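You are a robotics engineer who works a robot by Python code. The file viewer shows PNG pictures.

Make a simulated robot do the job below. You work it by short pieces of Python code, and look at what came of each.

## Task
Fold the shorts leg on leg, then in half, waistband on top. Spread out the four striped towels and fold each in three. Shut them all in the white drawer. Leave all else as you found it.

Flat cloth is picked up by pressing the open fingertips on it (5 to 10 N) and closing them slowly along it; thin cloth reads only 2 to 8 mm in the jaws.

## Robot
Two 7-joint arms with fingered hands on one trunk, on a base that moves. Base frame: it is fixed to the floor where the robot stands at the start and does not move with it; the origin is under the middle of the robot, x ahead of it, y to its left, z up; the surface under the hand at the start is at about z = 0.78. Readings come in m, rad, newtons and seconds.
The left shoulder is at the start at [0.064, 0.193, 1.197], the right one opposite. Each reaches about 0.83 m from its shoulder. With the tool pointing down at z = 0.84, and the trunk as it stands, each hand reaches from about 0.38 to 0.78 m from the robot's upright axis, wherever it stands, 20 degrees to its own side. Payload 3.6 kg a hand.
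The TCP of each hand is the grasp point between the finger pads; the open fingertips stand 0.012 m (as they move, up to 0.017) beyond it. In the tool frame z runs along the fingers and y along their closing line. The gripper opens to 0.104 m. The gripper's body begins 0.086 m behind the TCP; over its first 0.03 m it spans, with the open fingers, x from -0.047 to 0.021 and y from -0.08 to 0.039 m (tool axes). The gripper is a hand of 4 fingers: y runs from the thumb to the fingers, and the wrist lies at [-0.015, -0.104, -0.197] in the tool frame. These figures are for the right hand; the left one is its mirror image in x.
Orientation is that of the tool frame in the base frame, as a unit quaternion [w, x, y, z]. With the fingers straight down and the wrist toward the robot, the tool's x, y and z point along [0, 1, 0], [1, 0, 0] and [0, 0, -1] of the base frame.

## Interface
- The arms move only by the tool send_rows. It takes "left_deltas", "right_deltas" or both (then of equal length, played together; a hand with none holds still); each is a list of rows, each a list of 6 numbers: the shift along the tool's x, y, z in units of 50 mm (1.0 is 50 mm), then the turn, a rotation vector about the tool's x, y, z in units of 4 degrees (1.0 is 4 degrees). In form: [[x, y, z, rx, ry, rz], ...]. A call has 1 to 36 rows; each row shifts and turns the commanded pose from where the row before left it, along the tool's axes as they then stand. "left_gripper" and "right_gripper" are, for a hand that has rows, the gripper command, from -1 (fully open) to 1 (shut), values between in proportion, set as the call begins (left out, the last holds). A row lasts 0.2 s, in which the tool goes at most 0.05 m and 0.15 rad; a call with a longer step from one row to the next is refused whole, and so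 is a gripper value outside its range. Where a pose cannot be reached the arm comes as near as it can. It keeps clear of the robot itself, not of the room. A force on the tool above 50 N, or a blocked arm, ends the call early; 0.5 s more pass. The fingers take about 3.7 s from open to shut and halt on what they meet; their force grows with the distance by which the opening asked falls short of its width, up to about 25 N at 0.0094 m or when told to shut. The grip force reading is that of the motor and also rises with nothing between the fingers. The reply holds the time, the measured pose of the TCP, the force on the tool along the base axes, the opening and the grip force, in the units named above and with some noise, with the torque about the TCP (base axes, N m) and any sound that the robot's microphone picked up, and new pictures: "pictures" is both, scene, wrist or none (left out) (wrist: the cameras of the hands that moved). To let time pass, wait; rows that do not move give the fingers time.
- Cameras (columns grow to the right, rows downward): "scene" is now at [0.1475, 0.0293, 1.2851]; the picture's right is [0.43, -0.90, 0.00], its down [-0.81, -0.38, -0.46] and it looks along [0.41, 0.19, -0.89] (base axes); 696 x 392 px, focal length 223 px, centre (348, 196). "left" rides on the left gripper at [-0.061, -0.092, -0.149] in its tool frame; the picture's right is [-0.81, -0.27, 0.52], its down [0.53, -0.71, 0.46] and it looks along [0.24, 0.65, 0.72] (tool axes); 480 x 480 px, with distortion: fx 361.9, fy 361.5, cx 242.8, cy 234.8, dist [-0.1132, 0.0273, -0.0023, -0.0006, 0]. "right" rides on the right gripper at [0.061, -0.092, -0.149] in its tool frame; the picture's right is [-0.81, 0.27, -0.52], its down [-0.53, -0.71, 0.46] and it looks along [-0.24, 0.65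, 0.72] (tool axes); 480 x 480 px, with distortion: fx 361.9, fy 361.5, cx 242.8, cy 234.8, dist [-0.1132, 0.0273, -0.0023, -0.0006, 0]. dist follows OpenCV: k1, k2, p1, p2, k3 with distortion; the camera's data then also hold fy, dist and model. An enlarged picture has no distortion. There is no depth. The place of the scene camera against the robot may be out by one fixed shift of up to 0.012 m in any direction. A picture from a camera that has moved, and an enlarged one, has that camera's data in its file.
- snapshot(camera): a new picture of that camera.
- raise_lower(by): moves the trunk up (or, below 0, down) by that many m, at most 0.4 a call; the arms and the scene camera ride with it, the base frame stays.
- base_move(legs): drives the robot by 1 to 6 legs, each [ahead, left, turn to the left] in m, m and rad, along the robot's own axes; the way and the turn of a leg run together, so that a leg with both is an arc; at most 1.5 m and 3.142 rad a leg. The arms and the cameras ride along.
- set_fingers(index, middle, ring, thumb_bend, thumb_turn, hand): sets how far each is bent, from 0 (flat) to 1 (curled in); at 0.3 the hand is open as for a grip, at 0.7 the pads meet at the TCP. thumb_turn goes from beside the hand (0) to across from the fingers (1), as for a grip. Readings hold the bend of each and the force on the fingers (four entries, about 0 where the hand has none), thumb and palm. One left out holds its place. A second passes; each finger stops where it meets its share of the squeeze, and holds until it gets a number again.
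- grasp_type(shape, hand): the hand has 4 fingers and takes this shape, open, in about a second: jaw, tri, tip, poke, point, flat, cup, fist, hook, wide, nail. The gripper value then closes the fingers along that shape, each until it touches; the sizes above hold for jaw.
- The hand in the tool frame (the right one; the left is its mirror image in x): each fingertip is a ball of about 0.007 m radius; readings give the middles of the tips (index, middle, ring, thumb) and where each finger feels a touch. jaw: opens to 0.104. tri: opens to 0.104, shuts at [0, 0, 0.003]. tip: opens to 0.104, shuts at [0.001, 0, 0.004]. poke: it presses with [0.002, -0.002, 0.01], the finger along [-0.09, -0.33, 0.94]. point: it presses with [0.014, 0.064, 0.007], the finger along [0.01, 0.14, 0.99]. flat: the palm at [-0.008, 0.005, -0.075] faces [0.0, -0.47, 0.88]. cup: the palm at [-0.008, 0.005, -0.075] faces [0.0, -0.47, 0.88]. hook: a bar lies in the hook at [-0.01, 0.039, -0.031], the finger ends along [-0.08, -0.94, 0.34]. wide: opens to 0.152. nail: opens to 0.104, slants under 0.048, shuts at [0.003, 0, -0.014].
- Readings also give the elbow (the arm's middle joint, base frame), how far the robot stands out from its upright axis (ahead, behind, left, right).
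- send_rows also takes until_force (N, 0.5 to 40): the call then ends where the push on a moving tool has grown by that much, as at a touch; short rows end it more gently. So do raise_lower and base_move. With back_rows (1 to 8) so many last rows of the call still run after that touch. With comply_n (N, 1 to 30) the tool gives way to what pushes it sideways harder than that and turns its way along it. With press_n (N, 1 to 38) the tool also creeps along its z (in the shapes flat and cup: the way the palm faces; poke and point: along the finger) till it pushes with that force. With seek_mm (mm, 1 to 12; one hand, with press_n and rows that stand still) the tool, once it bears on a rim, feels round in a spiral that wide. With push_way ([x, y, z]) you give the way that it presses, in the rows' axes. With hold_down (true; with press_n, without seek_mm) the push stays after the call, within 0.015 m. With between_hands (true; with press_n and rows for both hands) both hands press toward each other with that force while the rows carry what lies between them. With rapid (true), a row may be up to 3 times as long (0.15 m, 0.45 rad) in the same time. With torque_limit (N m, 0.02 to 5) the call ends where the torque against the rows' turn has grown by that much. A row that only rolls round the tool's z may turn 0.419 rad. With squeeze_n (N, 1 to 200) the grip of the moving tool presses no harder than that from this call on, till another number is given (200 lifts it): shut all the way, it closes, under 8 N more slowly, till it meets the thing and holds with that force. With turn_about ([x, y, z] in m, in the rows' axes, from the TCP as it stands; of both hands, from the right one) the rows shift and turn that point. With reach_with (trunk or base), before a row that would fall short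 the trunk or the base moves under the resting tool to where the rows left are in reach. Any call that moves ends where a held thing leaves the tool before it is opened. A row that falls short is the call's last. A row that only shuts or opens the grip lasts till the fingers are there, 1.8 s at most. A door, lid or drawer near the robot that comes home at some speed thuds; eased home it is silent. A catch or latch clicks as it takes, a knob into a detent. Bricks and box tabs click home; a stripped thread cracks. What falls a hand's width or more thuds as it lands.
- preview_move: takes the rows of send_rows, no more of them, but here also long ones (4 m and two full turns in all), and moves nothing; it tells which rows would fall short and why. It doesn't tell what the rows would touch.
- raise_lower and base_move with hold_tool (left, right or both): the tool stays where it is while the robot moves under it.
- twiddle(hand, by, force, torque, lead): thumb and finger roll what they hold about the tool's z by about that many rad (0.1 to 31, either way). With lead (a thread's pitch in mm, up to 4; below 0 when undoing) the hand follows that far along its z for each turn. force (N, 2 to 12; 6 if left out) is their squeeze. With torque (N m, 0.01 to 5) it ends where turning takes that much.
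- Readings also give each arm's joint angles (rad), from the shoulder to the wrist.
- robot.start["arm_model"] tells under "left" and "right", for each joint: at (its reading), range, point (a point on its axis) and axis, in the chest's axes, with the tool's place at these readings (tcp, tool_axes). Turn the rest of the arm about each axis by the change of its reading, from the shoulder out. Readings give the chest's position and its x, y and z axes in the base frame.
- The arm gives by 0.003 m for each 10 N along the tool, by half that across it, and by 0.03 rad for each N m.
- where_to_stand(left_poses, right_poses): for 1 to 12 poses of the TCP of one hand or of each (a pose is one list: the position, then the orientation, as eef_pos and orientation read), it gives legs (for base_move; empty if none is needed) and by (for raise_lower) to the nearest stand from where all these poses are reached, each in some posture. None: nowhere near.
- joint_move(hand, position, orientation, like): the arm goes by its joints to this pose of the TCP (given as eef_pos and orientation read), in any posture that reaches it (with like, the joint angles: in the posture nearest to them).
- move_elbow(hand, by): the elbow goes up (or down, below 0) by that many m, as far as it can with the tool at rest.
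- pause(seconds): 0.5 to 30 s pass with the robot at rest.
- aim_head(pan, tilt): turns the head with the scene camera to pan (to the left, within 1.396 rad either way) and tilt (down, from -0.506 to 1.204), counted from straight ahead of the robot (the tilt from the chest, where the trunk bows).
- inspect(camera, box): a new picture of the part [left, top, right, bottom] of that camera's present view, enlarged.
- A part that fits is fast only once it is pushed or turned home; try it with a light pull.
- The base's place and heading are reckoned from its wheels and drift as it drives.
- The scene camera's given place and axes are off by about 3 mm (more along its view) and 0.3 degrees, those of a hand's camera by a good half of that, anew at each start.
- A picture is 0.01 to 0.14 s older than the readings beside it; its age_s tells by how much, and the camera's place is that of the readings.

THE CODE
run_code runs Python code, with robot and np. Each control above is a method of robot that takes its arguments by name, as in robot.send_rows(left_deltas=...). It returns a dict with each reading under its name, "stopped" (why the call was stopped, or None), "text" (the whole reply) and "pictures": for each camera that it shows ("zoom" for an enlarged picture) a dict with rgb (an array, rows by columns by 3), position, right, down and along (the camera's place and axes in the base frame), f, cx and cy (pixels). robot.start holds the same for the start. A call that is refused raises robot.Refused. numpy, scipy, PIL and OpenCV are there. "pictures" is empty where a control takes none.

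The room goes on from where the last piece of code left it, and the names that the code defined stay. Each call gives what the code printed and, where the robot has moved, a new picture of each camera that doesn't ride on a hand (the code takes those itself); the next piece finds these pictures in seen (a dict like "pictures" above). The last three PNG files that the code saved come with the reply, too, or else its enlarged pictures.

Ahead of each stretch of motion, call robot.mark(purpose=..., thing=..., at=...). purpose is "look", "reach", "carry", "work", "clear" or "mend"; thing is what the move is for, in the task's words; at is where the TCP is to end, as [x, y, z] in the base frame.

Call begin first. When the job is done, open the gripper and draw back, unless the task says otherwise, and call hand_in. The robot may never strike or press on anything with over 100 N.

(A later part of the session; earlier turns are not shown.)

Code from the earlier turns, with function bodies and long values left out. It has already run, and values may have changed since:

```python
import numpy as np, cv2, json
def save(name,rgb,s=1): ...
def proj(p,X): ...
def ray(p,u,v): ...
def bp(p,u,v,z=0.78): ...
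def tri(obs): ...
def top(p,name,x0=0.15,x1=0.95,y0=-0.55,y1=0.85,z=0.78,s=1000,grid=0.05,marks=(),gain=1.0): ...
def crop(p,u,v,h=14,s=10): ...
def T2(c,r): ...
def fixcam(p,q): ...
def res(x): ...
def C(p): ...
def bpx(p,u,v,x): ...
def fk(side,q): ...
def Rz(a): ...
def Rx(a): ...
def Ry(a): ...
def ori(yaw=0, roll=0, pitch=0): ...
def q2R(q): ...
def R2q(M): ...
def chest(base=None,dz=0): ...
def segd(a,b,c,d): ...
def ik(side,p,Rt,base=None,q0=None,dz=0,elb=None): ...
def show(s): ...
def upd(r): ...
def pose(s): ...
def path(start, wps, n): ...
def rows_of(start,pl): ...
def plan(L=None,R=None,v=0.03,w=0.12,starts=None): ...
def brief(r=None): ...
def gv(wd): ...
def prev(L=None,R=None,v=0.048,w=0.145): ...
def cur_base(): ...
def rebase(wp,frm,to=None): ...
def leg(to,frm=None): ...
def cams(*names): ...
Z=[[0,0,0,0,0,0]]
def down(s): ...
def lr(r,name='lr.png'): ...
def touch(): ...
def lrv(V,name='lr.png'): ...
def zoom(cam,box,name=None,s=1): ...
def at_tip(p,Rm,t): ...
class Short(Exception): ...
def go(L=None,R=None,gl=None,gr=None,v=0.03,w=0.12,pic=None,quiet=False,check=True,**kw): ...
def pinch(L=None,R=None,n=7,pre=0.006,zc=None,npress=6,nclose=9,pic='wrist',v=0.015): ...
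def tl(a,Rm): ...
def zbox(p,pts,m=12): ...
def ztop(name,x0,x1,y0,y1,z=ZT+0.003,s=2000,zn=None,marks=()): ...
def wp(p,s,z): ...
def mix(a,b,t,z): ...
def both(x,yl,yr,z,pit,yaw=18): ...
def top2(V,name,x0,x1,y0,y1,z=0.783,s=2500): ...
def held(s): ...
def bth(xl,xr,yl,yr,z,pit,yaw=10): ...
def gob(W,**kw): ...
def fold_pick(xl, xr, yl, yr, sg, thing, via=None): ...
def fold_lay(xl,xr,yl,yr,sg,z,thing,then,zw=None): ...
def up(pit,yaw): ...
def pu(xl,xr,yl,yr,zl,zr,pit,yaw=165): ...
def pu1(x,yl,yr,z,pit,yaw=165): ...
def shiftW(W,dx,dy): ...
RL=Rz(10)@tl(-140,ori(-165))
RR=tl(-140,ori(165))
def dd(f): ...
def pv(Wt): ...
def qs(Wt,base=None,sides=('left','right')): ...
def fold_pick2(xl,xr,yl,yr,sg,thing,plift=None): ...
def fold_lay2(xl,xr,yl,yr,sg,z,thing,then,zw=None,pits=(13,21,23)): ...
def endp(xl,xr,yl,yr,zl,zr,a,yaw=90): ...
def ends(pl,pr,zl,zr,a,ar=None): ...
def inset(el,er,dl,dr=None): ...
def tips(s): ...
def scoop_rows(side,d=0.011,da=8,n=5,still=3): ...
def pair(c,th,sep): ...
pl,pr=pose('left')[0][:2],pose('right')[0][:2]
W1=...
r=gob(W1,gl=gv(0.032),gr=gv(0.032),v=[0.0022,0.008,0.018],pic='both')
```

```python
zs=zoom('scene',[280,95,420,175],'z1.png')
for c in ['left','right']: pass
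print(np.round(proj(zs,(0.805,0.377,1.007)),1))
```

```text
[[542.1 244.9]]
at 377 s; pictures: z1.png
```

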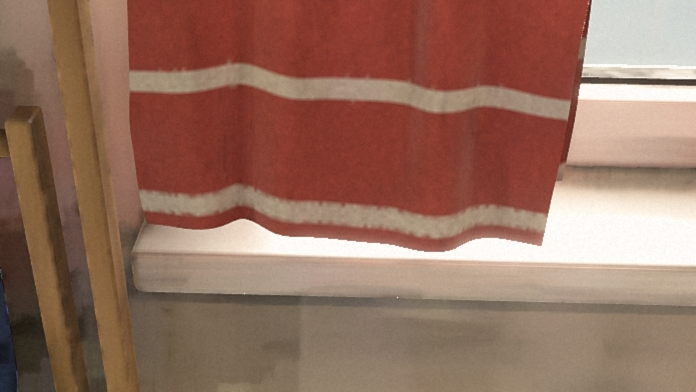

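```python
print(np.round(bp(zs,146,223,1.012),4),np.round(bp(zs,543,246,1.007),4),np.round(bp(zs,243,218,1.011),4),np.round(bp(zs,190,229,1.011),4))
dxr,dyr=0.0105,0.2877
yl,yr=0.303+dyr,0.108+dyr
W=[pu(0.655,0.645,0.615,0.38,0.955,0.955,-65,105), pu(0.715,0.71,0.597,0.39,0.995,0.995,-118,140), ((np.array([0.762,yl,1.005]),Rz(5)@tl(-140,ori(-165))),(np.array([0.756,yr,1.001]),RR))]
Wg=[((np.array([0.802+dxr,yl,1.008]),RL),(np.array([0.795+dxr,yr,1.0035]),RR)),((np.array([0.801+dxr,yl,1.028]),RL),(np.array([0.794+dxr,yr,1.0235]),RR))]
pv(W+Wg); qs(W+Wg)
```

```text
[0.8227 0.6097 1.012 ] [0.8036 0.3767 1.007 ] [0.8315 0.553  1.011 ] [0.817  0.5833 1.011 ]
every row is in reach
l [0.655 0.615 0.955] [ 1.44  0.87 -1.19  1.83  0.92 -0.54 -1.17] err 0.000
l [0.715 0.597 0.995] [ 1.11  0.56 -0.95  1.62 -0.54 -0.41 -1.16] err 0.000
l [0.762 0.591 1.005] [ 1.13  0.18 -0.81  1.08 -1.54 -0.6  -0.89] err 0.000
l [0.812 0.591 1.008] [ 1.35 -0.   -0.88  0.59 -1.68 -0.68 -0.62] err 0.000
l [0.812 0.591 1.028] [ 1.32  0.03 -0.82  0.73 -1.61 -0.63 -0.78] err 0.000
r [0.645 0.38  0.955] [ 1.44  0.92 -1.2   1.86  0.95 -0.51 -1.2 ] err 0.000
r [0.71  0.39  0.995] [ 1.08  0.61 -0.91  1.64 -0.51 -0.36 -1.19] err 0.000
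r [0.756 0.396 1.001] [ 1.05  0.21 -0.67  1.14 -1.79 -0.42 -0.71] err 0.000
r [0.806 0.396 1.004] [ 1.27  0.15 -0.84  0.78 -1.92 -0.5  -0.38] err 0.000
r [0.804 0.396 1.024] [ 1.24  0.17 -0.76  0.88 -1.86 -0.43 -0.51] err 0.000
at 377 s; pictures: scene
```

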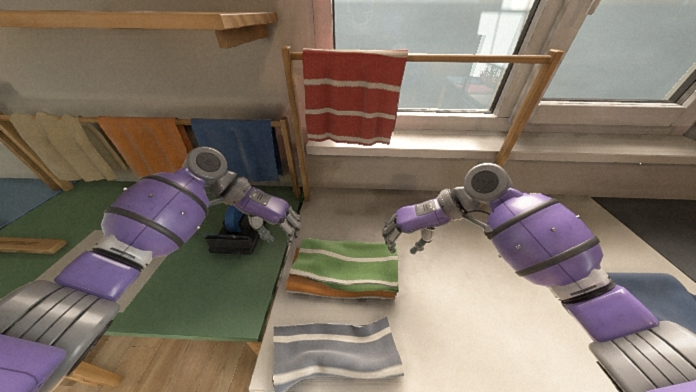

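```python
robot.mark(purpose='reach',thing='red striped towel',at=[0.805,yr,1.024])
r=gob(W,gl=gv(0.03),gr=gv(0.03),v=0.035,w=0.14,pic='none')
zs=zoom('scene',[280,95,420,175],'z1.png')
zl=zoom('left',[210,200,410,340],'z2.png')
zr=zoom('right',[120,220,280,340],'z3.png')
```

```text
L [0.7614 0.5892 1.0053] F [0.1, 1.0, 0.2] w 0.0316 gf 0.1 ff [0.1, 0.0, 0.1, 0.0, 0.0, 0.0] q [ 1.17  0.21 -0.92  1.08 -1.46 -0.66 -0.88] el [0.316, 0.739, 0.974]
R [0.7559 0.3964 0.9994] F [-0.2, -0.3, 0.1] w 0.0296 gf 0.1 ff [0.0, 0.0, 0.0, 0.0, 0.0, 0.0] q [ 0.92 -0.15 -0.01  1.14 -0.58  0.22 -2.5 ] el [0.261, 0.36, 0.933]
t 382.8 base [0.0316, 0.5043, -0.008] chest [0.0787, 0.5057, 1.204] stopped None {"left joints allow a turn about the tool's z of": [0.873, -1.047], "right joints allow a turn about the tool's z of": [1.047, -0.175]}
at 383 s; pictures: scene, z1.png, z2.png, z3.png
```

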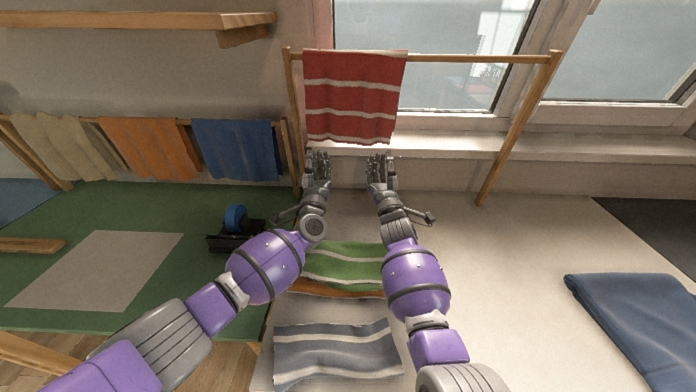

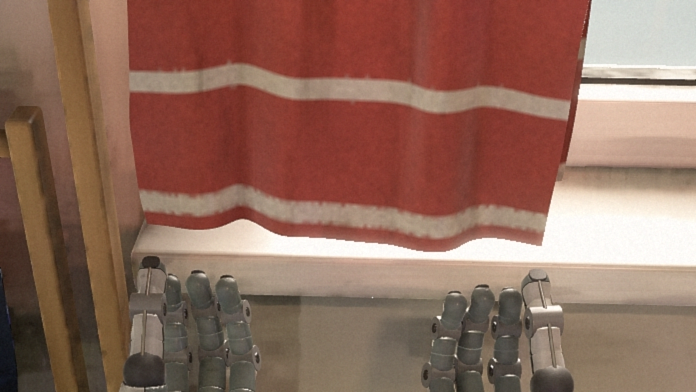

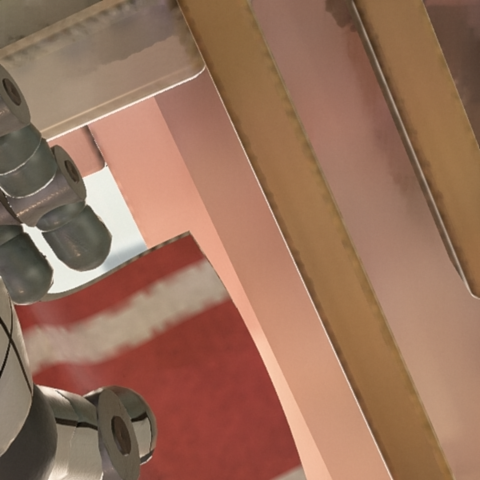

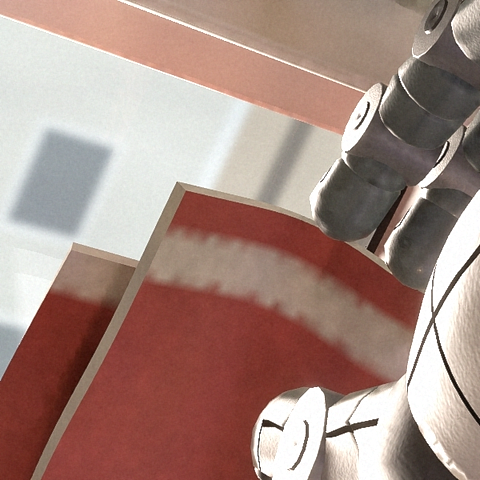

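```python
BL,e1=tri([(zs,146,223),(zl,190,233)]); BR,e2=tri([(zs,543,246),(zr,178,183)])
print(BL,e1,BR,e2)
print(np.round(bp(zs,190,229,BL[2]-0.001),4),np.round(bp(zs,243,218,BL[2]-0.001),4))
gL=BL+np.array([0.001,-0.0164,0]); gR=BR+np.array([0.0005,0.0186,0])
Wg=[((gL+[0,0,-0.004],RL),(gR+[0,0,-0.004],RR)),((gL+[-0.001,0,0.0155],RL),(gR+[-0.001,0,0.0155],RR))]
cy=(gL[1]+gR[1])/2
Wp=[pu1(0.727,cy+0.1,cy-0.1,1.055,-135),pu1(0.667,cy+0.1025-0.005,cy-0.1025-0.005,1.14,-127),pu1(0.645,cy+0.1035-0.01,cy-0.1035-0.01,1.27,-122),pu1(0.665,cy+0.1035-0.015,cy-0.1035-0.015,1.56,-130)]
pv(Wg+Wp)
```

```text
[0.8143 0.6057 1.0149] [0.0029, 0.0029] [0.806  0.3755 1.0063] [0.0007, 0.0007]
[0.8115 0.5826 1.0139] [0.8259 0.5525 1.0139]
every row is in reach
at 383 s; pictures: scene
```

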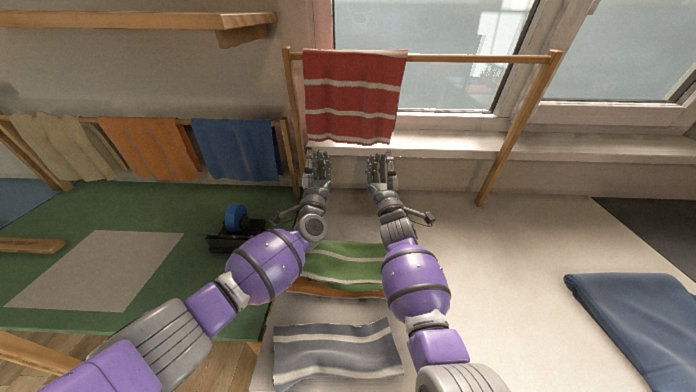

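```python
r=gob(Wg,v=0.014,pic='both')
lr(r)
zs=zoom('scene',[280,95,420,175],'z1.png')
```

```text
L [0.8138 0.589  1.0307] F [0.0, 1.1, 0.4] w 0.0316 gf 0.1 ff [0.1, 0.0, 0.1, 0.0, 0.0, 0.0] q [ 1.36  0.05 -0.92  0.72 -1.51 -0.67 -0.77] el [0.355, 0.689, 1.016]
R [0.8056 0.3937 1.0224] F [-0.2, 0.0, -0.2] w 0.0296 gf 0.1 ff [0.1, 0.1, 0.0, 0.1, 0.0, 0.1] q [ 1.13 -0.11 -0.06  0.87 -0.23  0.26 -2.78] el [0.313, 0.3491, 0.972]
t 384.4 base [0.0316, 0.5043, -0.008] chest [0.0788, 0.5059, 1.2036] stopped None {"left joints allow a turn about the tool's z of": [0.349, -0.698], "right joints allow a turn about the tool's z of": [0.698, -0.175]}
at 385 s; pictures: scene, lr.png, z1.png
```

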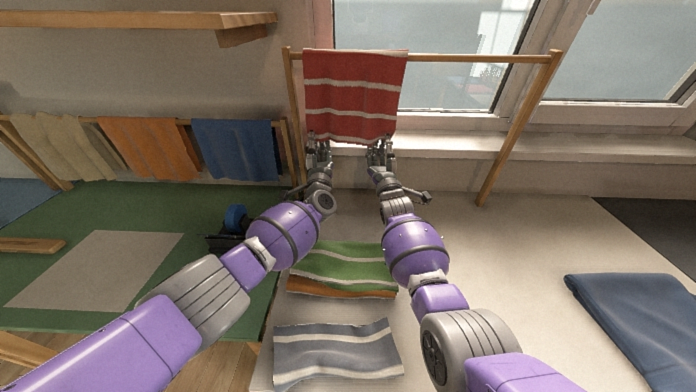

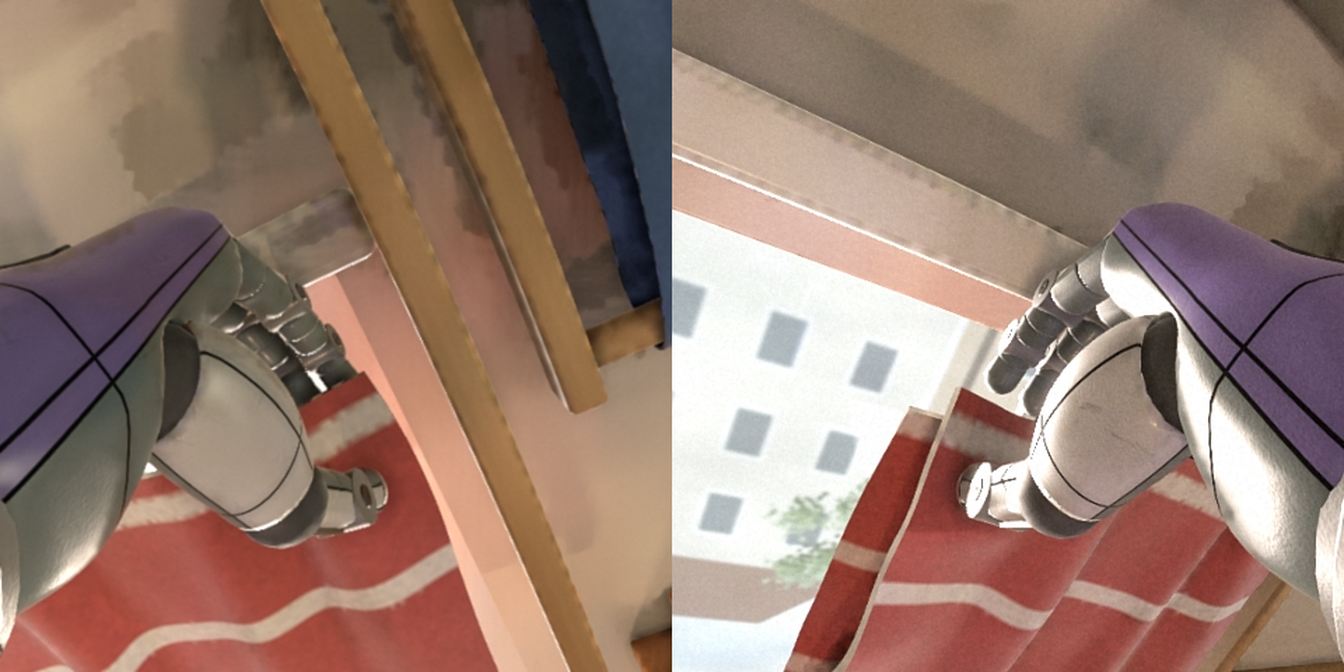

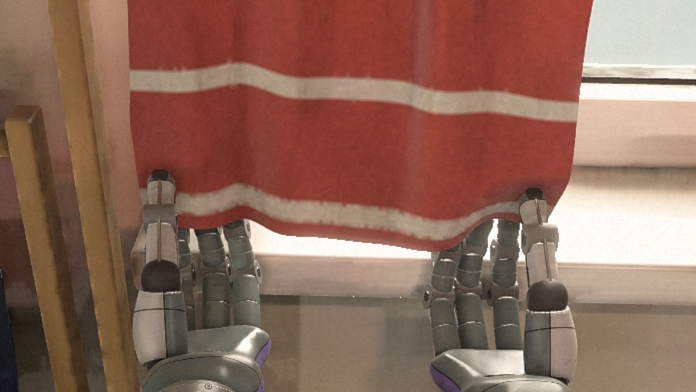

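```python
zs=zoom('scene',[360,115,410,160],'z1.png')
zr=zoom('right',[150,220,300,370],'z3.png')
print(tips('right').tolist())
print([np.round(proj(zs,t),0).tolist() for t in tips('right')])
```

```text
[[0.8257, 0.394, 1.0108], [0.8227, 0.4096, 1.0143], [0.8177, 0.4259, 1.0129], [0.7914, 0.3878, 1.0391]]
[[[330.0, 222.0]], [[285.0, 216.0]], [[237.0, 226.0]], [[374.0, 187.0]]]
at 385 s; pictures: z1.png, z3.png
```

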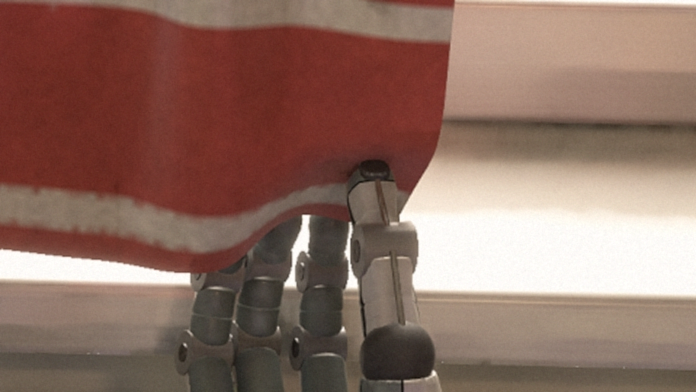

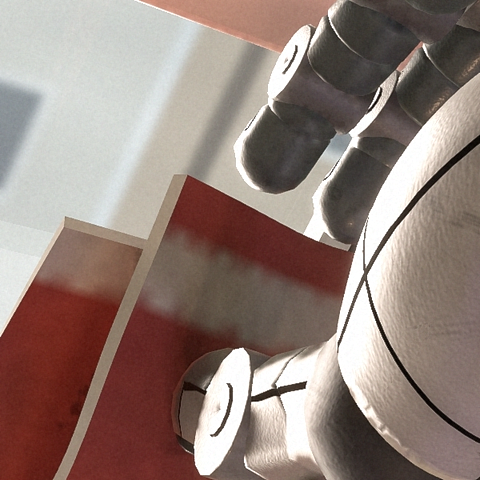

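```python
robot.mark(purpose='mend',thing='red striped towel, right corner',at=list(gR+[0.001,0,0.0155]))
r=go(R=[(gR+[0.004,0,-0.005],RR)],v=0.011,quiet=True)
r=go(R=[(gR+[0.002,0,0.016],RR)],v=0.011)
zs=zoom('scene',[360,115,410,160],'z1.png')
zr=zoom('right',[150,220,300,370],'z3.png')
```

```text
L [0.8138 0.5892 1.0303] F [0.1, 1.2, 0.3] w 0.0316 gf 0.1 ff [0.0, 0.1, 0.0, 0.1, 0.1, 0.0] q [ 1.36  0.05 -0.93  0.71 -1.52 -0.67 -0.76] el [0.355, 0.689, 1.017]
R [0.809  0.3936 1.0218] F [-0.3, 0.1, -0.3] w 0.0304 gf 0.0 ff [0.1, 0.0, 0.0, 0.1, 0.0, 0.0] q [ 1.14 -0.1  -0.09  0.84 -0.12  0.27 -2.85] el [0.317, 0.344, 0.976]
t 387.3 base [0.0317, 0.5043, -0.008] chest [0.0788, 0.5058, 1.2043] stopped None {"right joints allow a turn about the tool's z of": [0.698, -0.175]}
at 387 s; pictures: scene, z1.png, z3.png
```

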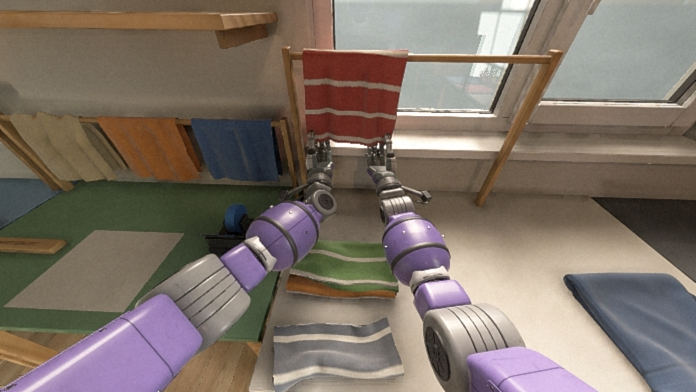

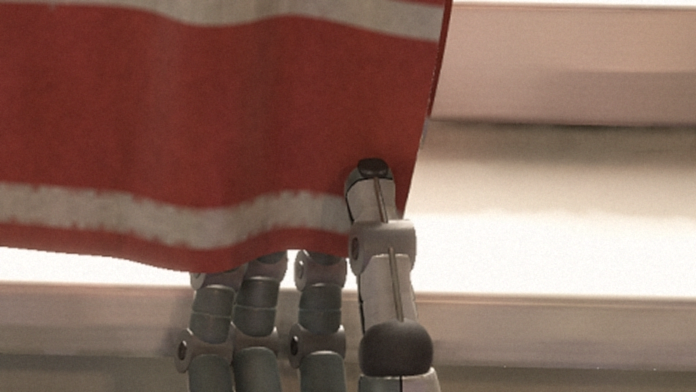

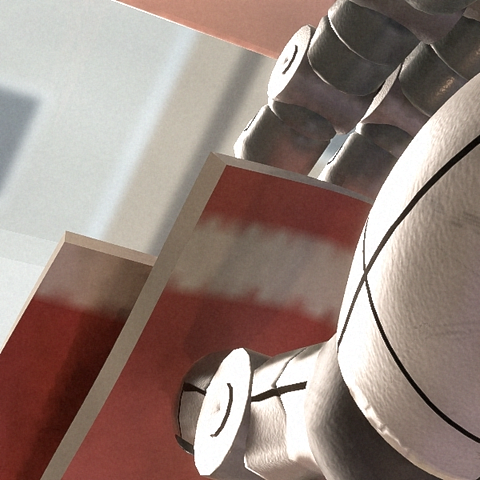

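```python
r=upd(robot.send_rows(left_deltas=Z*2,right_deltas=Z*2,left_gripper=1,right_gripper=1,pictures='none')); touch(); print(held('left'),held('right'))
assert held('left') and held('right')
robot.mark(purpose='carry',thing='red striped towel, off the rail',at=[0.665,cy-0.118,1.56])
r=gob(Wp,v=0.035,pic='both')
lr(r); print(held('left'),held('right'))
V=cams('scene'); save('sc.png',V['scene']['rgb'],2)
```

```text
left ff [0.0, 0.0, 0.1, 0.0, 0.1, 0.0] tips [[-0.0065, 0.0042, 0.0044], [0.0079, 0.0009, 0.0051], [0.0283, 0.0003, 0.0], [-0.0009, -0.0121, 0.0039]]
right ff [0.0, 0.0, 0.1, 0.0, 0.1, 0.0] tips [[0.0063, 0.0066, 0.0051], [-0.0115, 0.0035, 0.0046], [-0.0273, -0.0001, 0.0003], [0.0011, -0.0077, 0.0044]]
True True
L [0.6667 0.5822 1.5614] F [0.1, -1.9, -0.3] w 0.0 gf 24.5 ff [0.1, 0.1, 0.0, 0.1, 0.0, 0.0] q [ 2.21  0.23 -0.66  1.46  0.39 -1.35 -2.34] el [0.396, 0.75, 1.278]
R [0.6643 0.3736 1.5609] F [-0.5, 2.8, -0.2] w 0.0 gf 25.1 ff [0.1, 0.1, 0.1, 0.1, 0.0, 0.0] q [ 2.11  0.23 -0.44  1.52  0.37 -1.38 -2.54] el [0.398, 0.252, 1.251]
t 394.3 base [0.0316, 0.5043, -0.008] chest [0.0783, 0.5058, 1.2058] stopped None {"left joints allow a turn about the tool's z of": [2.618, -2.967], "right joints allow a turn about the tool's z of": [3.142, -2.618]}
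True True
at 396 s; pictures: scene, lr.png, sc.png
```

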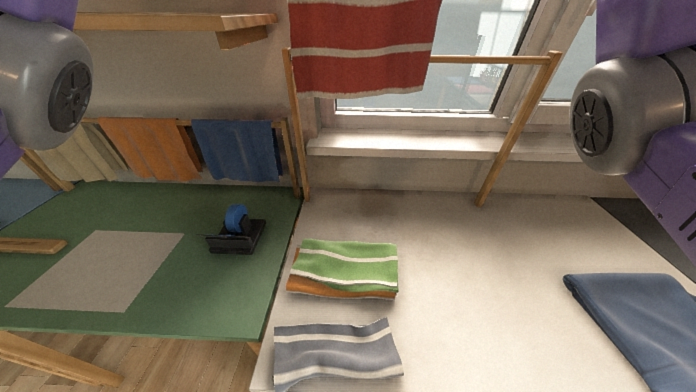

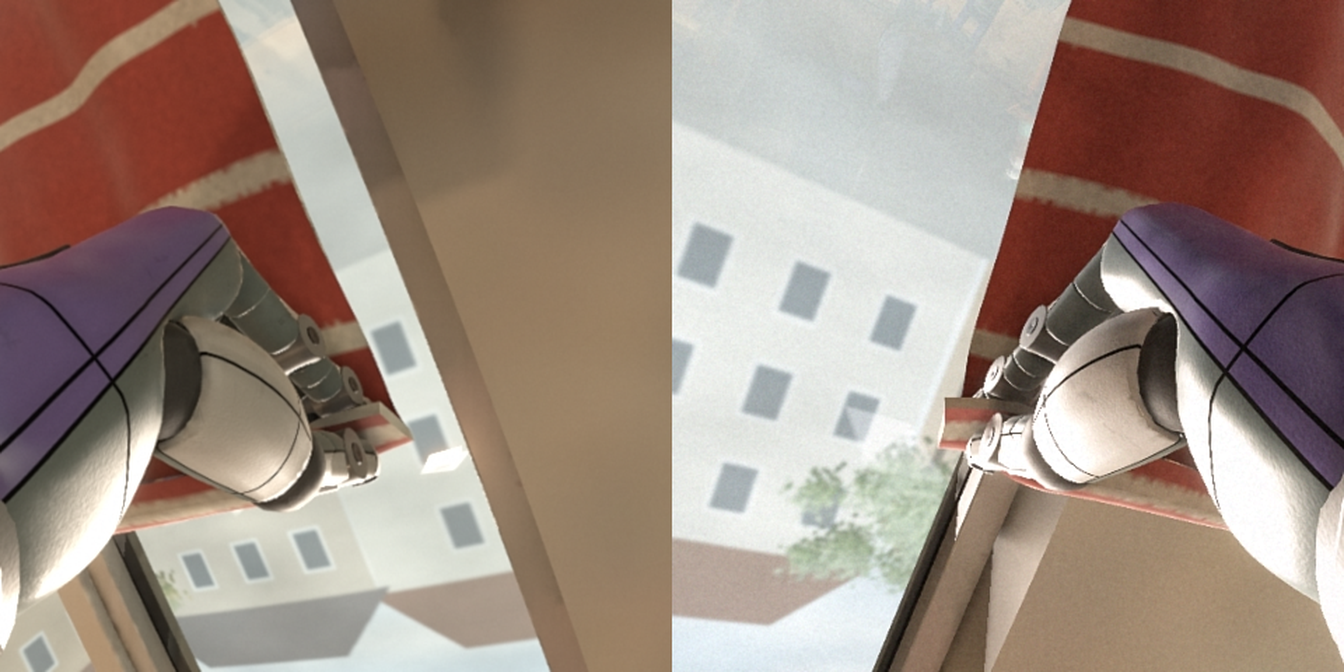

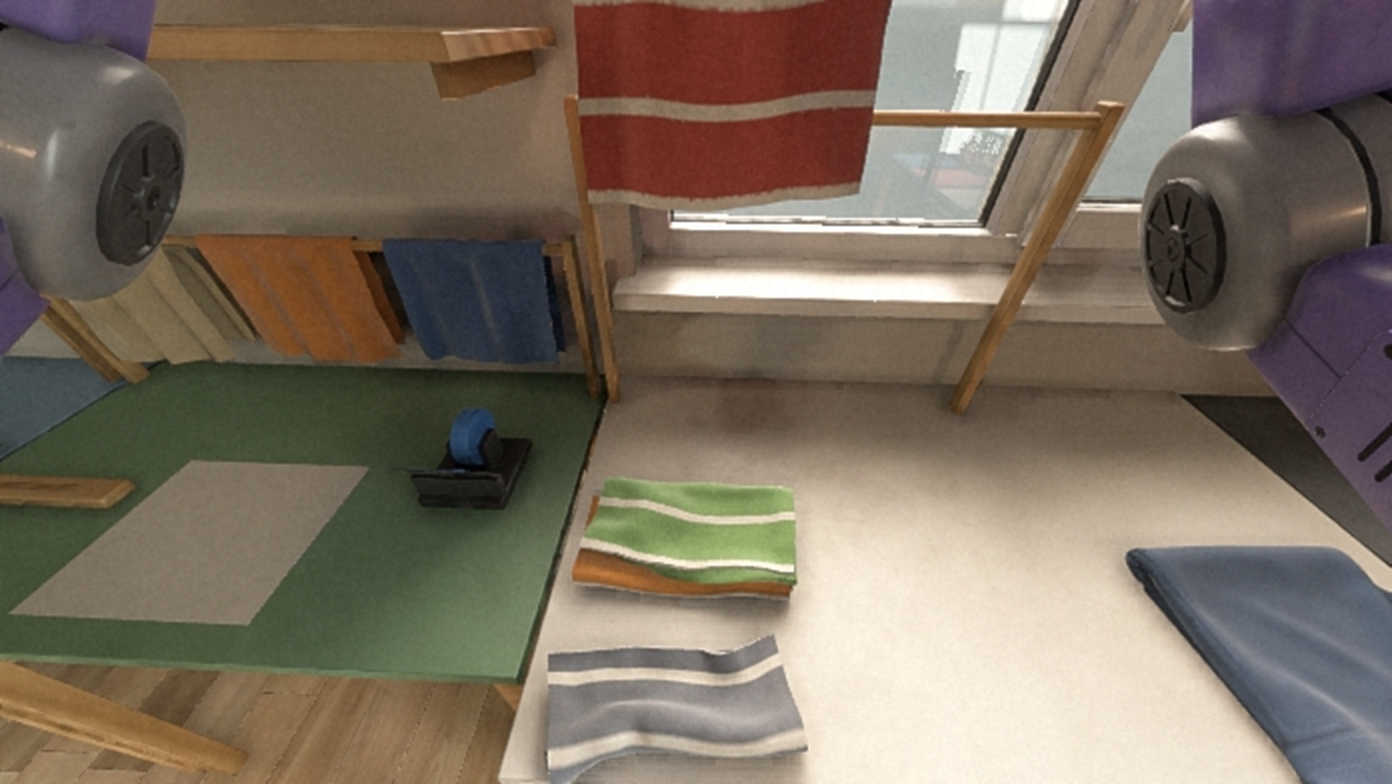

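```python
robot.mark(purpose='carry',thing='red striped towel, to the clear lane',at=[0.655,0.11,1.56])
r=upd(robot.base_move(legs=[leg((0.019,0.228,0))])); brief(r)
robot.mark(purpose='work',thing='red striped towel, spread out',at=[0.35,0.332,0.818])
a_,b_=0.332,0.128
Wl=[pu1(0.725,a_-0.006,b_-0.006,1.37,-105),pu1(0.77,a_,b_,1.215,-87),pu1(0.762,a_,b_,1.185,-85), pu1(0.55,a_,b_,0.99,-78), pu1(0.40,a_,b_,0.85,-66),pu1(0.348,a_,b_,0.816,-59)]
pv(Wl)
```

```text
L [0.6552 0.3094 1.5606] F [0.3, -1.8, 0.0] w 0.0 gf 24.7 ff [0.0, 0.0, 0.1, 0.1, 0.0, 0.0] q [ 2.21  0.23 -0.66  1.47  0.38 -1.34 -2.33] el [0.382, 0.476, 1.277]
R [0.6536 0.1008 1.5601] F [-0.4, 2.5, -0.3] w 0.0 gf 24.9 ff [0.0, 0.0, 0.0, 0.1, 0.0, 0.0] q [ 2.1   0.23 -0.44  1.52  0.37 -1.38 -2.54] el [0.388, -0.023, 1.25]
t 399.9 base [0.0192, 0.2274, -0.001] chest [0.0667, 0.2287, 1.2059] stopped None {}
every row is in reach
at 401 s; pictures: scene
```

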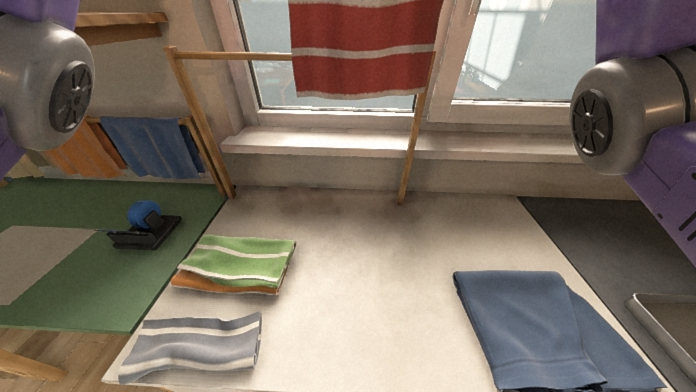

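```python
r=gob(Wl,v=0.032,pic='both')
lr(r); print(held('left'),held('right'))
ztop('t.png',0.28,0.82,0.02,0.44,z=0.783,s=1600)
```

```text
L [0.3481 0.3331 0.8163] F [0.6, 0.4, 0.5] w 0.0 gf 24.9 ff [0.1, 0.1, 0.0, 0.0, 0.0, 0.0] q [ 0.62  0.75 -1.05  2.48  0.19 -1.56 -1.72] el [0.14, 0.616, 0.957]
R [0.3475 0.128  0.8165] F [0.0, 1.1, 0.0] w 0.0 gf 25.4 ff [0.0, 0.0, 0.0, 0.0, 0.0, 0.1] q [ 0.55  0.7  -0.98  2.48  0.17 -1.58 -1.78] el [0.128, -0.147, 0.946]
t 410.8 base [0.0192, 0.2272, -0.001] chest [0.0671, 0.2288, 1.2054] stopped None {"left joints allow a turn about the tool's z of": [0.524, -2.443], "right joints allow a turn about the tool's z of": [2.618, -0.524]}
True True
at 413 s; pictures: scene, lr.png, t.png
```

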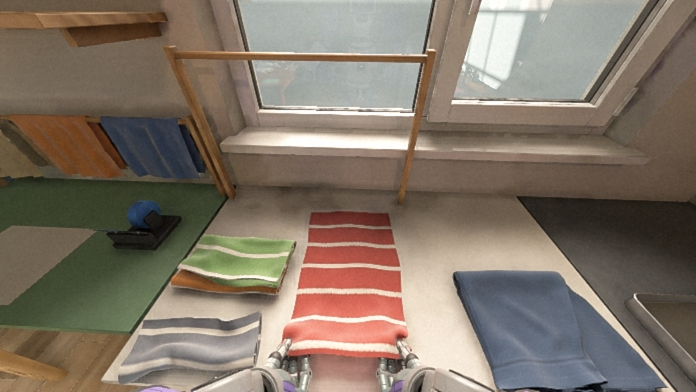

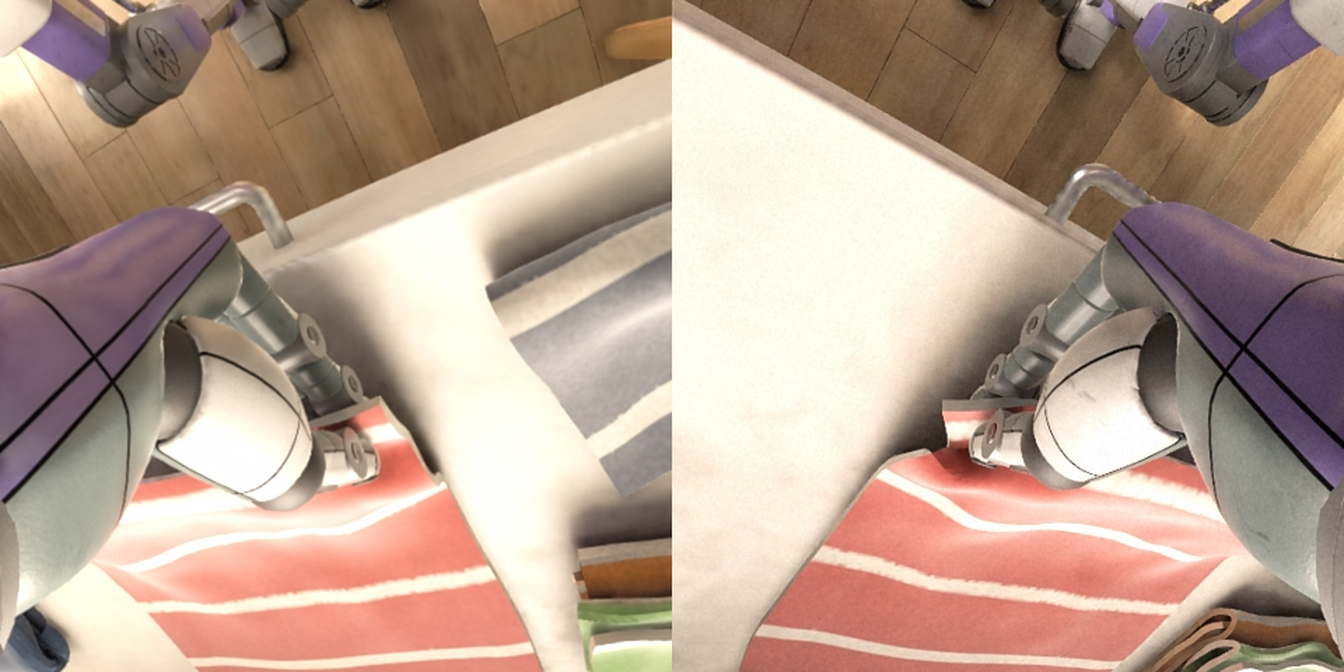

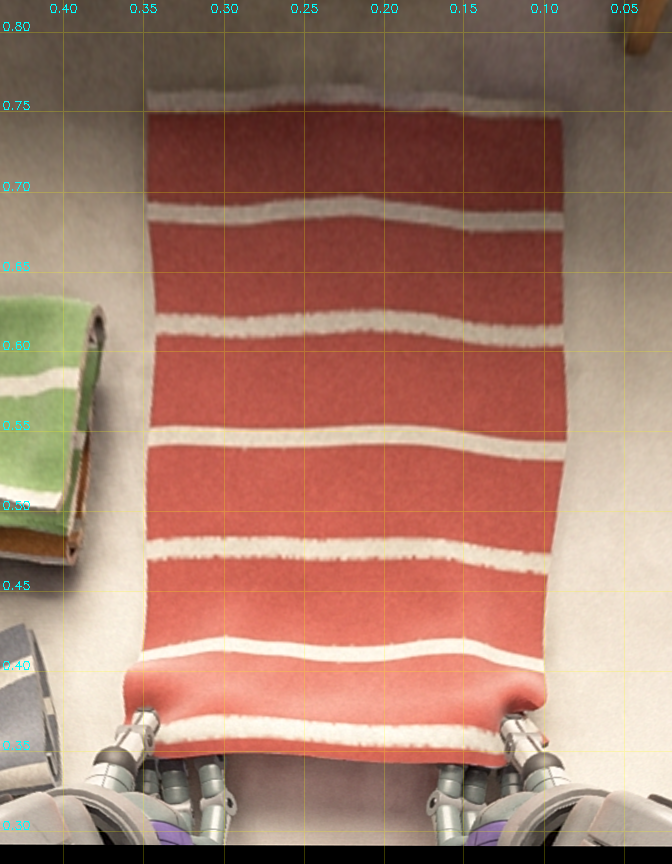

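```python
robot.mark(purpose='clear',thing='red striped towel, let go',at=[0.28,0.332,0.82])
(pl,Rl),(pr,Rr)=pu(0.342,0.341,0.333,0.128,0.819,0.819,-58)
r=go(L=[(pl,Rl)],R=[(pr,Rr)],gl=gv(0.022),gr=gv(0.022),v=0.0018,quiet=True)
r=upd(robot.base_move(legs=[leg((-0.046,0.225,0))])); brief(r)
ztop('t.png',0.25,0.82,0.02,0.44,z=0.783,s=1600)
V=cams('left','right'); lrv(V)
```

```text
L [0.2778 0.3302 0.8191] F [0.6, 1.0, 0.2] w 0.022 gf 0.0 ff [0.1, 0.1, 0.1, 0.0, 0.0, 0.0] q [ 0.61  0.74 -1.05  2.5   0.19 -1.59 -1.71] el [0.074, 0.612, 0.955]
R [0.2769 0.1252 0.819 ] F [0.2, 0.1, 0.0] w 0.0232 gf 0.1 ff [0.0, 0.1, 0.0, 0.0, 0.0, 0.1] q [ 0.54  0.7  -0.98  2.5   0.17 -1.61 -1.77] el [0.061, -0.149, 0.946]
t 416.4 base [-0.0436, 0.2259, 0.0] chest [0.0027, 0.2267, 1.2054] stopped None {}
at 416 s; pictures: scene, t.png, lr.png
```

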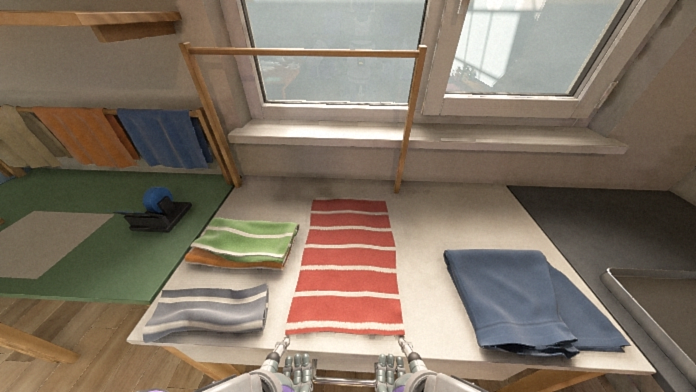

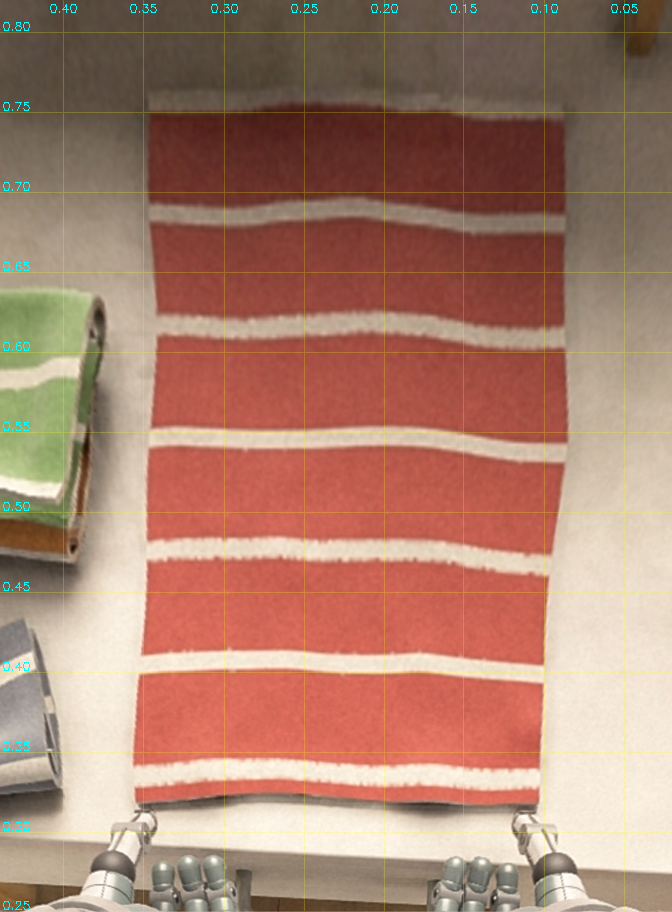

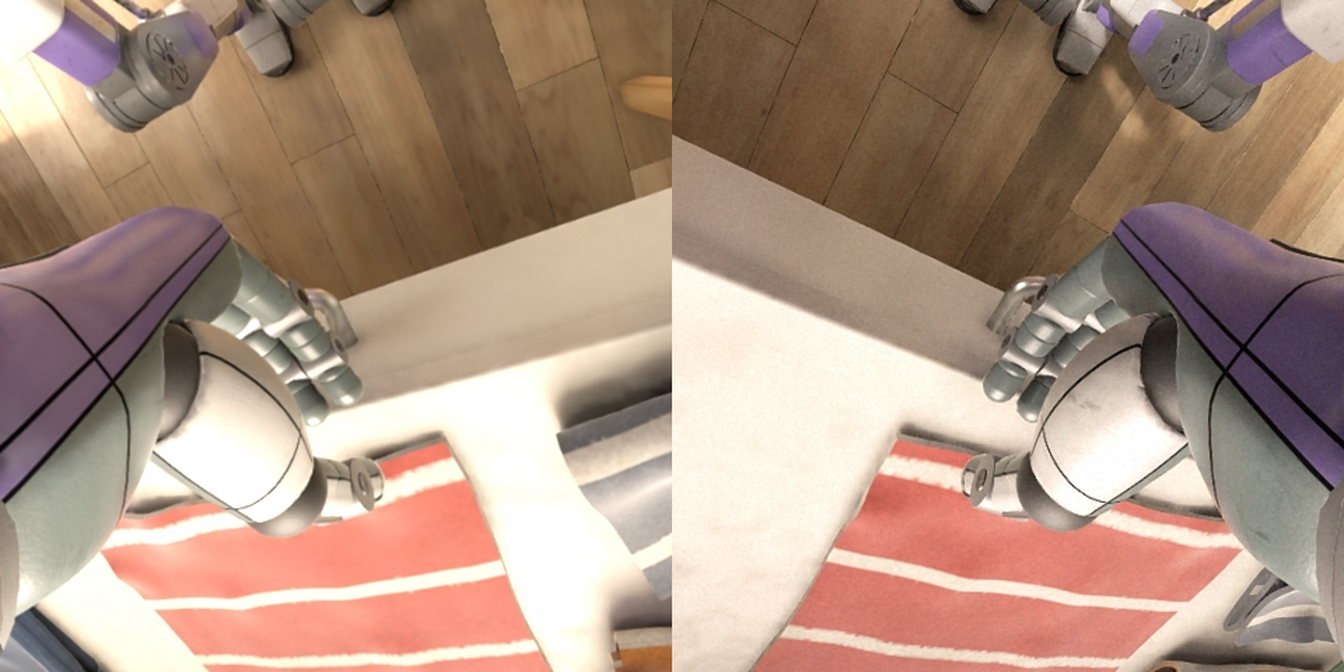

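```python
xl,xr,yl,yr=0.331,0.328,0.329,0.129
via=[pu(0.327,0.325,0.332,0.124,0.86,0.86,-38,110),pu(0.337,0.334,0.33,0.127,0.85,0.85,-14,50),bth(xl,xr,yl,yr,0.825,-1)]
robot.mark(purpose='reach',thing='red striped towel, near corners',at=[xr,yr,0.794])
r=gob(via+[bth(xl,xr,yl,yr,0.799,-1)],gl=gv(0.04),gr=gv(0.04),v=[0.03,0.03,0.03,0.014],w=0.14)
r=fold_pick2(xl,xr,yl,yr,+1,'red striped towel',plift=0)
lr(r)
ztop('t.png',0.25,0.82,0.02,0.44,z=0.783,s=1600)
```

```text
L [0.3307 0.3292 0.799 ] F [0.3, 0.3, 0.3] w 0.0388 gf 0.1 ff [0.1, 0.0, 0.0, 0.0, 0.0, 0.0] q [ 0.23  0.22 -0.35  2.32 -0.04 -1.39  0.25] el [-0.019, 0.476, 0.891]
R [0.3276 0.1295 0.7989] F [0.1, -0.1, -0.1] w 0.0396 gf 0.1 ff [0.0, 0.0, 0.1, 0.0, 0.0, 0.1] q [ 0.23  0.23 -0.38  2.32 -0.05 -1.4   0.28] el [-0.018, -0.026, 0.891]
t 421.8 base [-0.0439, 0.2259, 0.0] chest [0.002, 0.2267, 1.205] stopped None {"left joints allow a turn about the tool's z of": [4.712, -0.349], "right joints allow a turn about the tool's z of": [0.349, -4.887]}
L [0.3311 0.3284 0.7965] F [1.9, -1.1, 6.3] w 0.0 gf 25.5 ff [0.0, 0.0, 0.1, 0.0, 0.0, 0.1] q [ 0.23  0.22 -0.35  2.31 -0.04 -1.37  0.25] el [-0.021, 0.477, 0.891]
R [0.3285 0.129  0.7952] F [0.9, -0.4, 6.0] w 0.0 gf 24.9 ff [0.0, 0.0, 0.0, 0.0, 0.0, 0.1] q [ 0.23  0.23 -0.37  2.31 -0.05 -1.37  0.28] el [-0.02, -0.0271, 0.892]
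t 426.9 base [-0.0439, 0.2259, 0.0] chest [0.0017, 0.2265, 1.2051] stopped None {'left_mean force': [1.77, -0.77, 6.12], 'right_mean force': [1.07, 0.0, 6.06], "left joints allow a turn about the tool's z of": [4.712, -0.349], "right joints allow a turn about the tool's z of": [0.349, -4.887]}
left ff [0.0, 0.0, 0.1, 0.1, 0.1, 0.0] tips [[-0.0053, 0.0061, 0.0047], [0.011, 0.0035, 0.0041], [0.027, -0.0002, -0.0012], [-0.0004, -0.0091, 0.0041]]
right ff [0.1, 0.0, 0.1, 0.0, 0.1, 0.0] tips [[0.0076, 0.0045, 0.0058], [-0.0098, 0.0047, 0.0044], [-0.0283, -0.0001, 0.0006], [-0.0001, -0.0114, 0.0039]]
held True True
at 429 s; pictures: scene, lr.png, t.png
```

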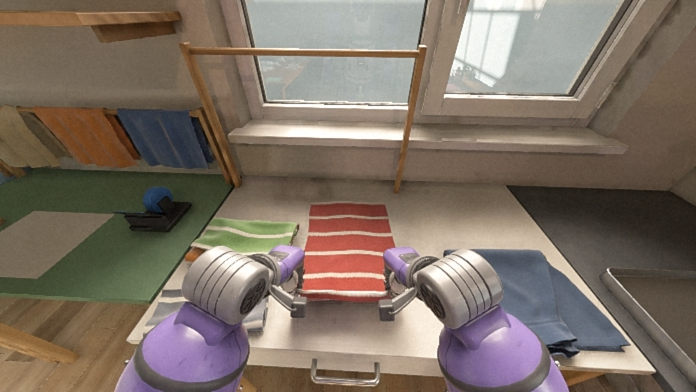

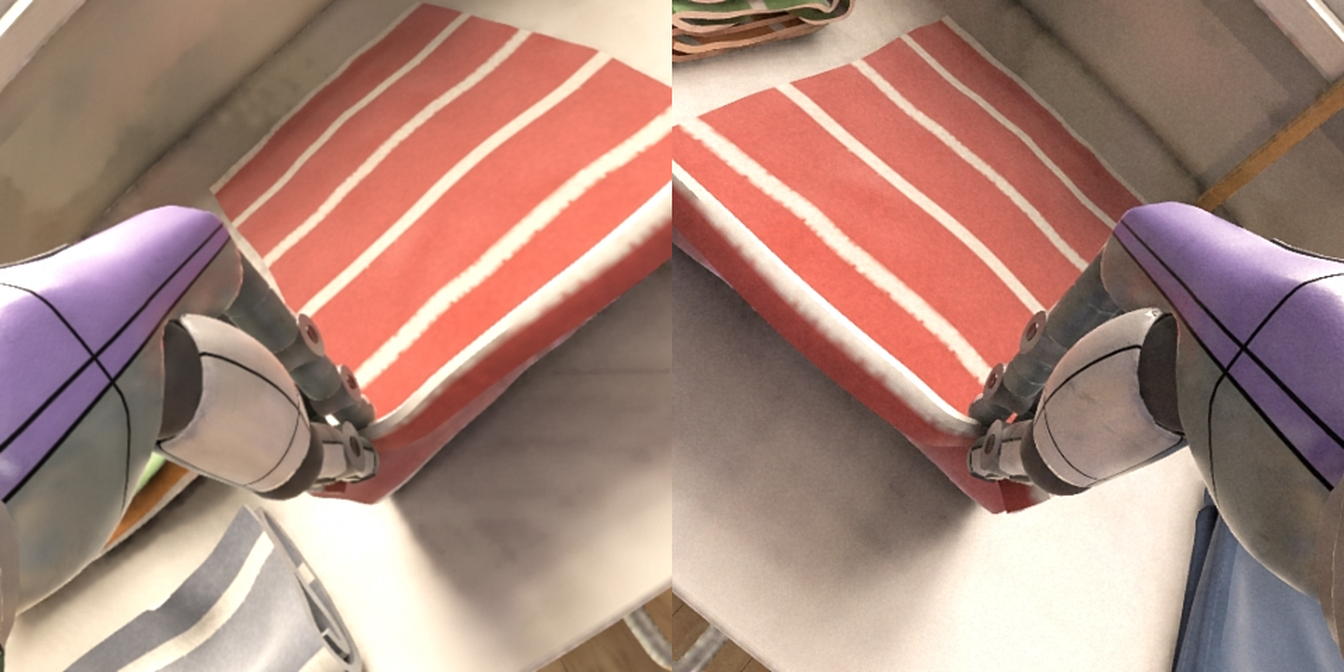

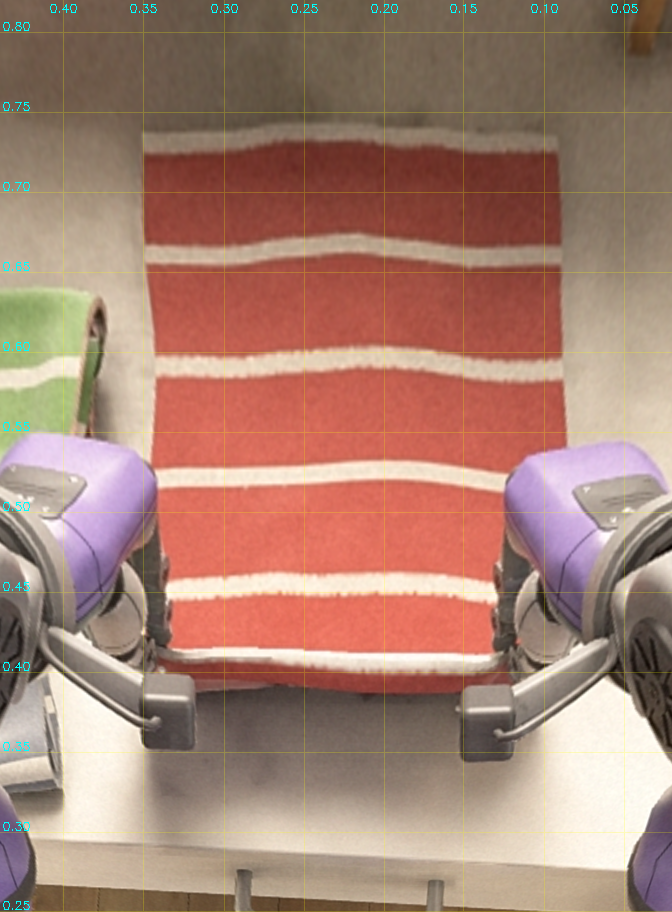

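```python
r=fold_lay2(0.548,0.546,0.316,0.116,+1,0.808,'red striped towel',bth(0.645,0.643,0.32,0.116,0.845,-3),pits=(5,19,23))
ztop('t.png',0.35,0.82,0.02,0.44,z=0.785,s=1600)
robot.mark(purpose='reach',thing='red striped towel, far corners',at=[0.72,0.116,0.794])
r=upd(robot.base_move(legs=[leg((0.034,0.225,0))])); brief(r)
V=cams('left','right'); lrv(V)
```

```text
L [0.6443 0.3203 0.8441] F [0.5, 0.2, 0.2] w 0.0392 gf 0.0 ff [0.0, 0.0, 0.0, 0.1, 0.1, 0.0] q [ 1.28  0.17 -0.57  1.09  0.35 -1.09  0.26] el [0.266, 0.455, 1.006]
R [0.6423 0.1153 0.8448] F [0.2, -0.2, 0.1] w 0.0404 gf 0.0 ff [0.0, 0.0, 0.1, 0.1, 0.0, 0.1] q [ 1.25  0.18 -0.51  1.13  0.34 -1.11  0.21] el [0.26, -0.008, 0.999]
t 434.9 base [-0.0439, 0.2259, 0.0] chest [0.0017, 0.2267, 1.2056] stopped None {"left joints allow a turn about the tool's z of": [0.873, -1.222], "right joints allow a turn about the tool's z of": [1.222, -0.873]}
L [0.7195 0.318  0.8443] F [0.4, 0.3, 0.3] w 0.0392 gf 0.2 ff [0.0, 0.0, 0.0, 0.0, 0.1, 0.0] q [ 1.28  0.17 -0.57  1.09  0.35 -1.09  0.26] el [0.341, 0.454, 1.006]
R [0.7172 0.1129 0.8449] F [0.4, -0.4, 0.2] w 0.0404 gf 0.0 ff [0.0, 0.0, 0.1, 0.0, 0.0, 0.0] q [ 1.24  0.18 -0.51  1.13  0.34 -1.11  0.21] el [0.334, -0.01, 0.999]
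t 436.5 base [0.031, 0.227, 0.0] chest [0.0768, 0.2258, 1.2057] stopped None {}
at 436 s; pictures: scene, t.png, lr.png
```

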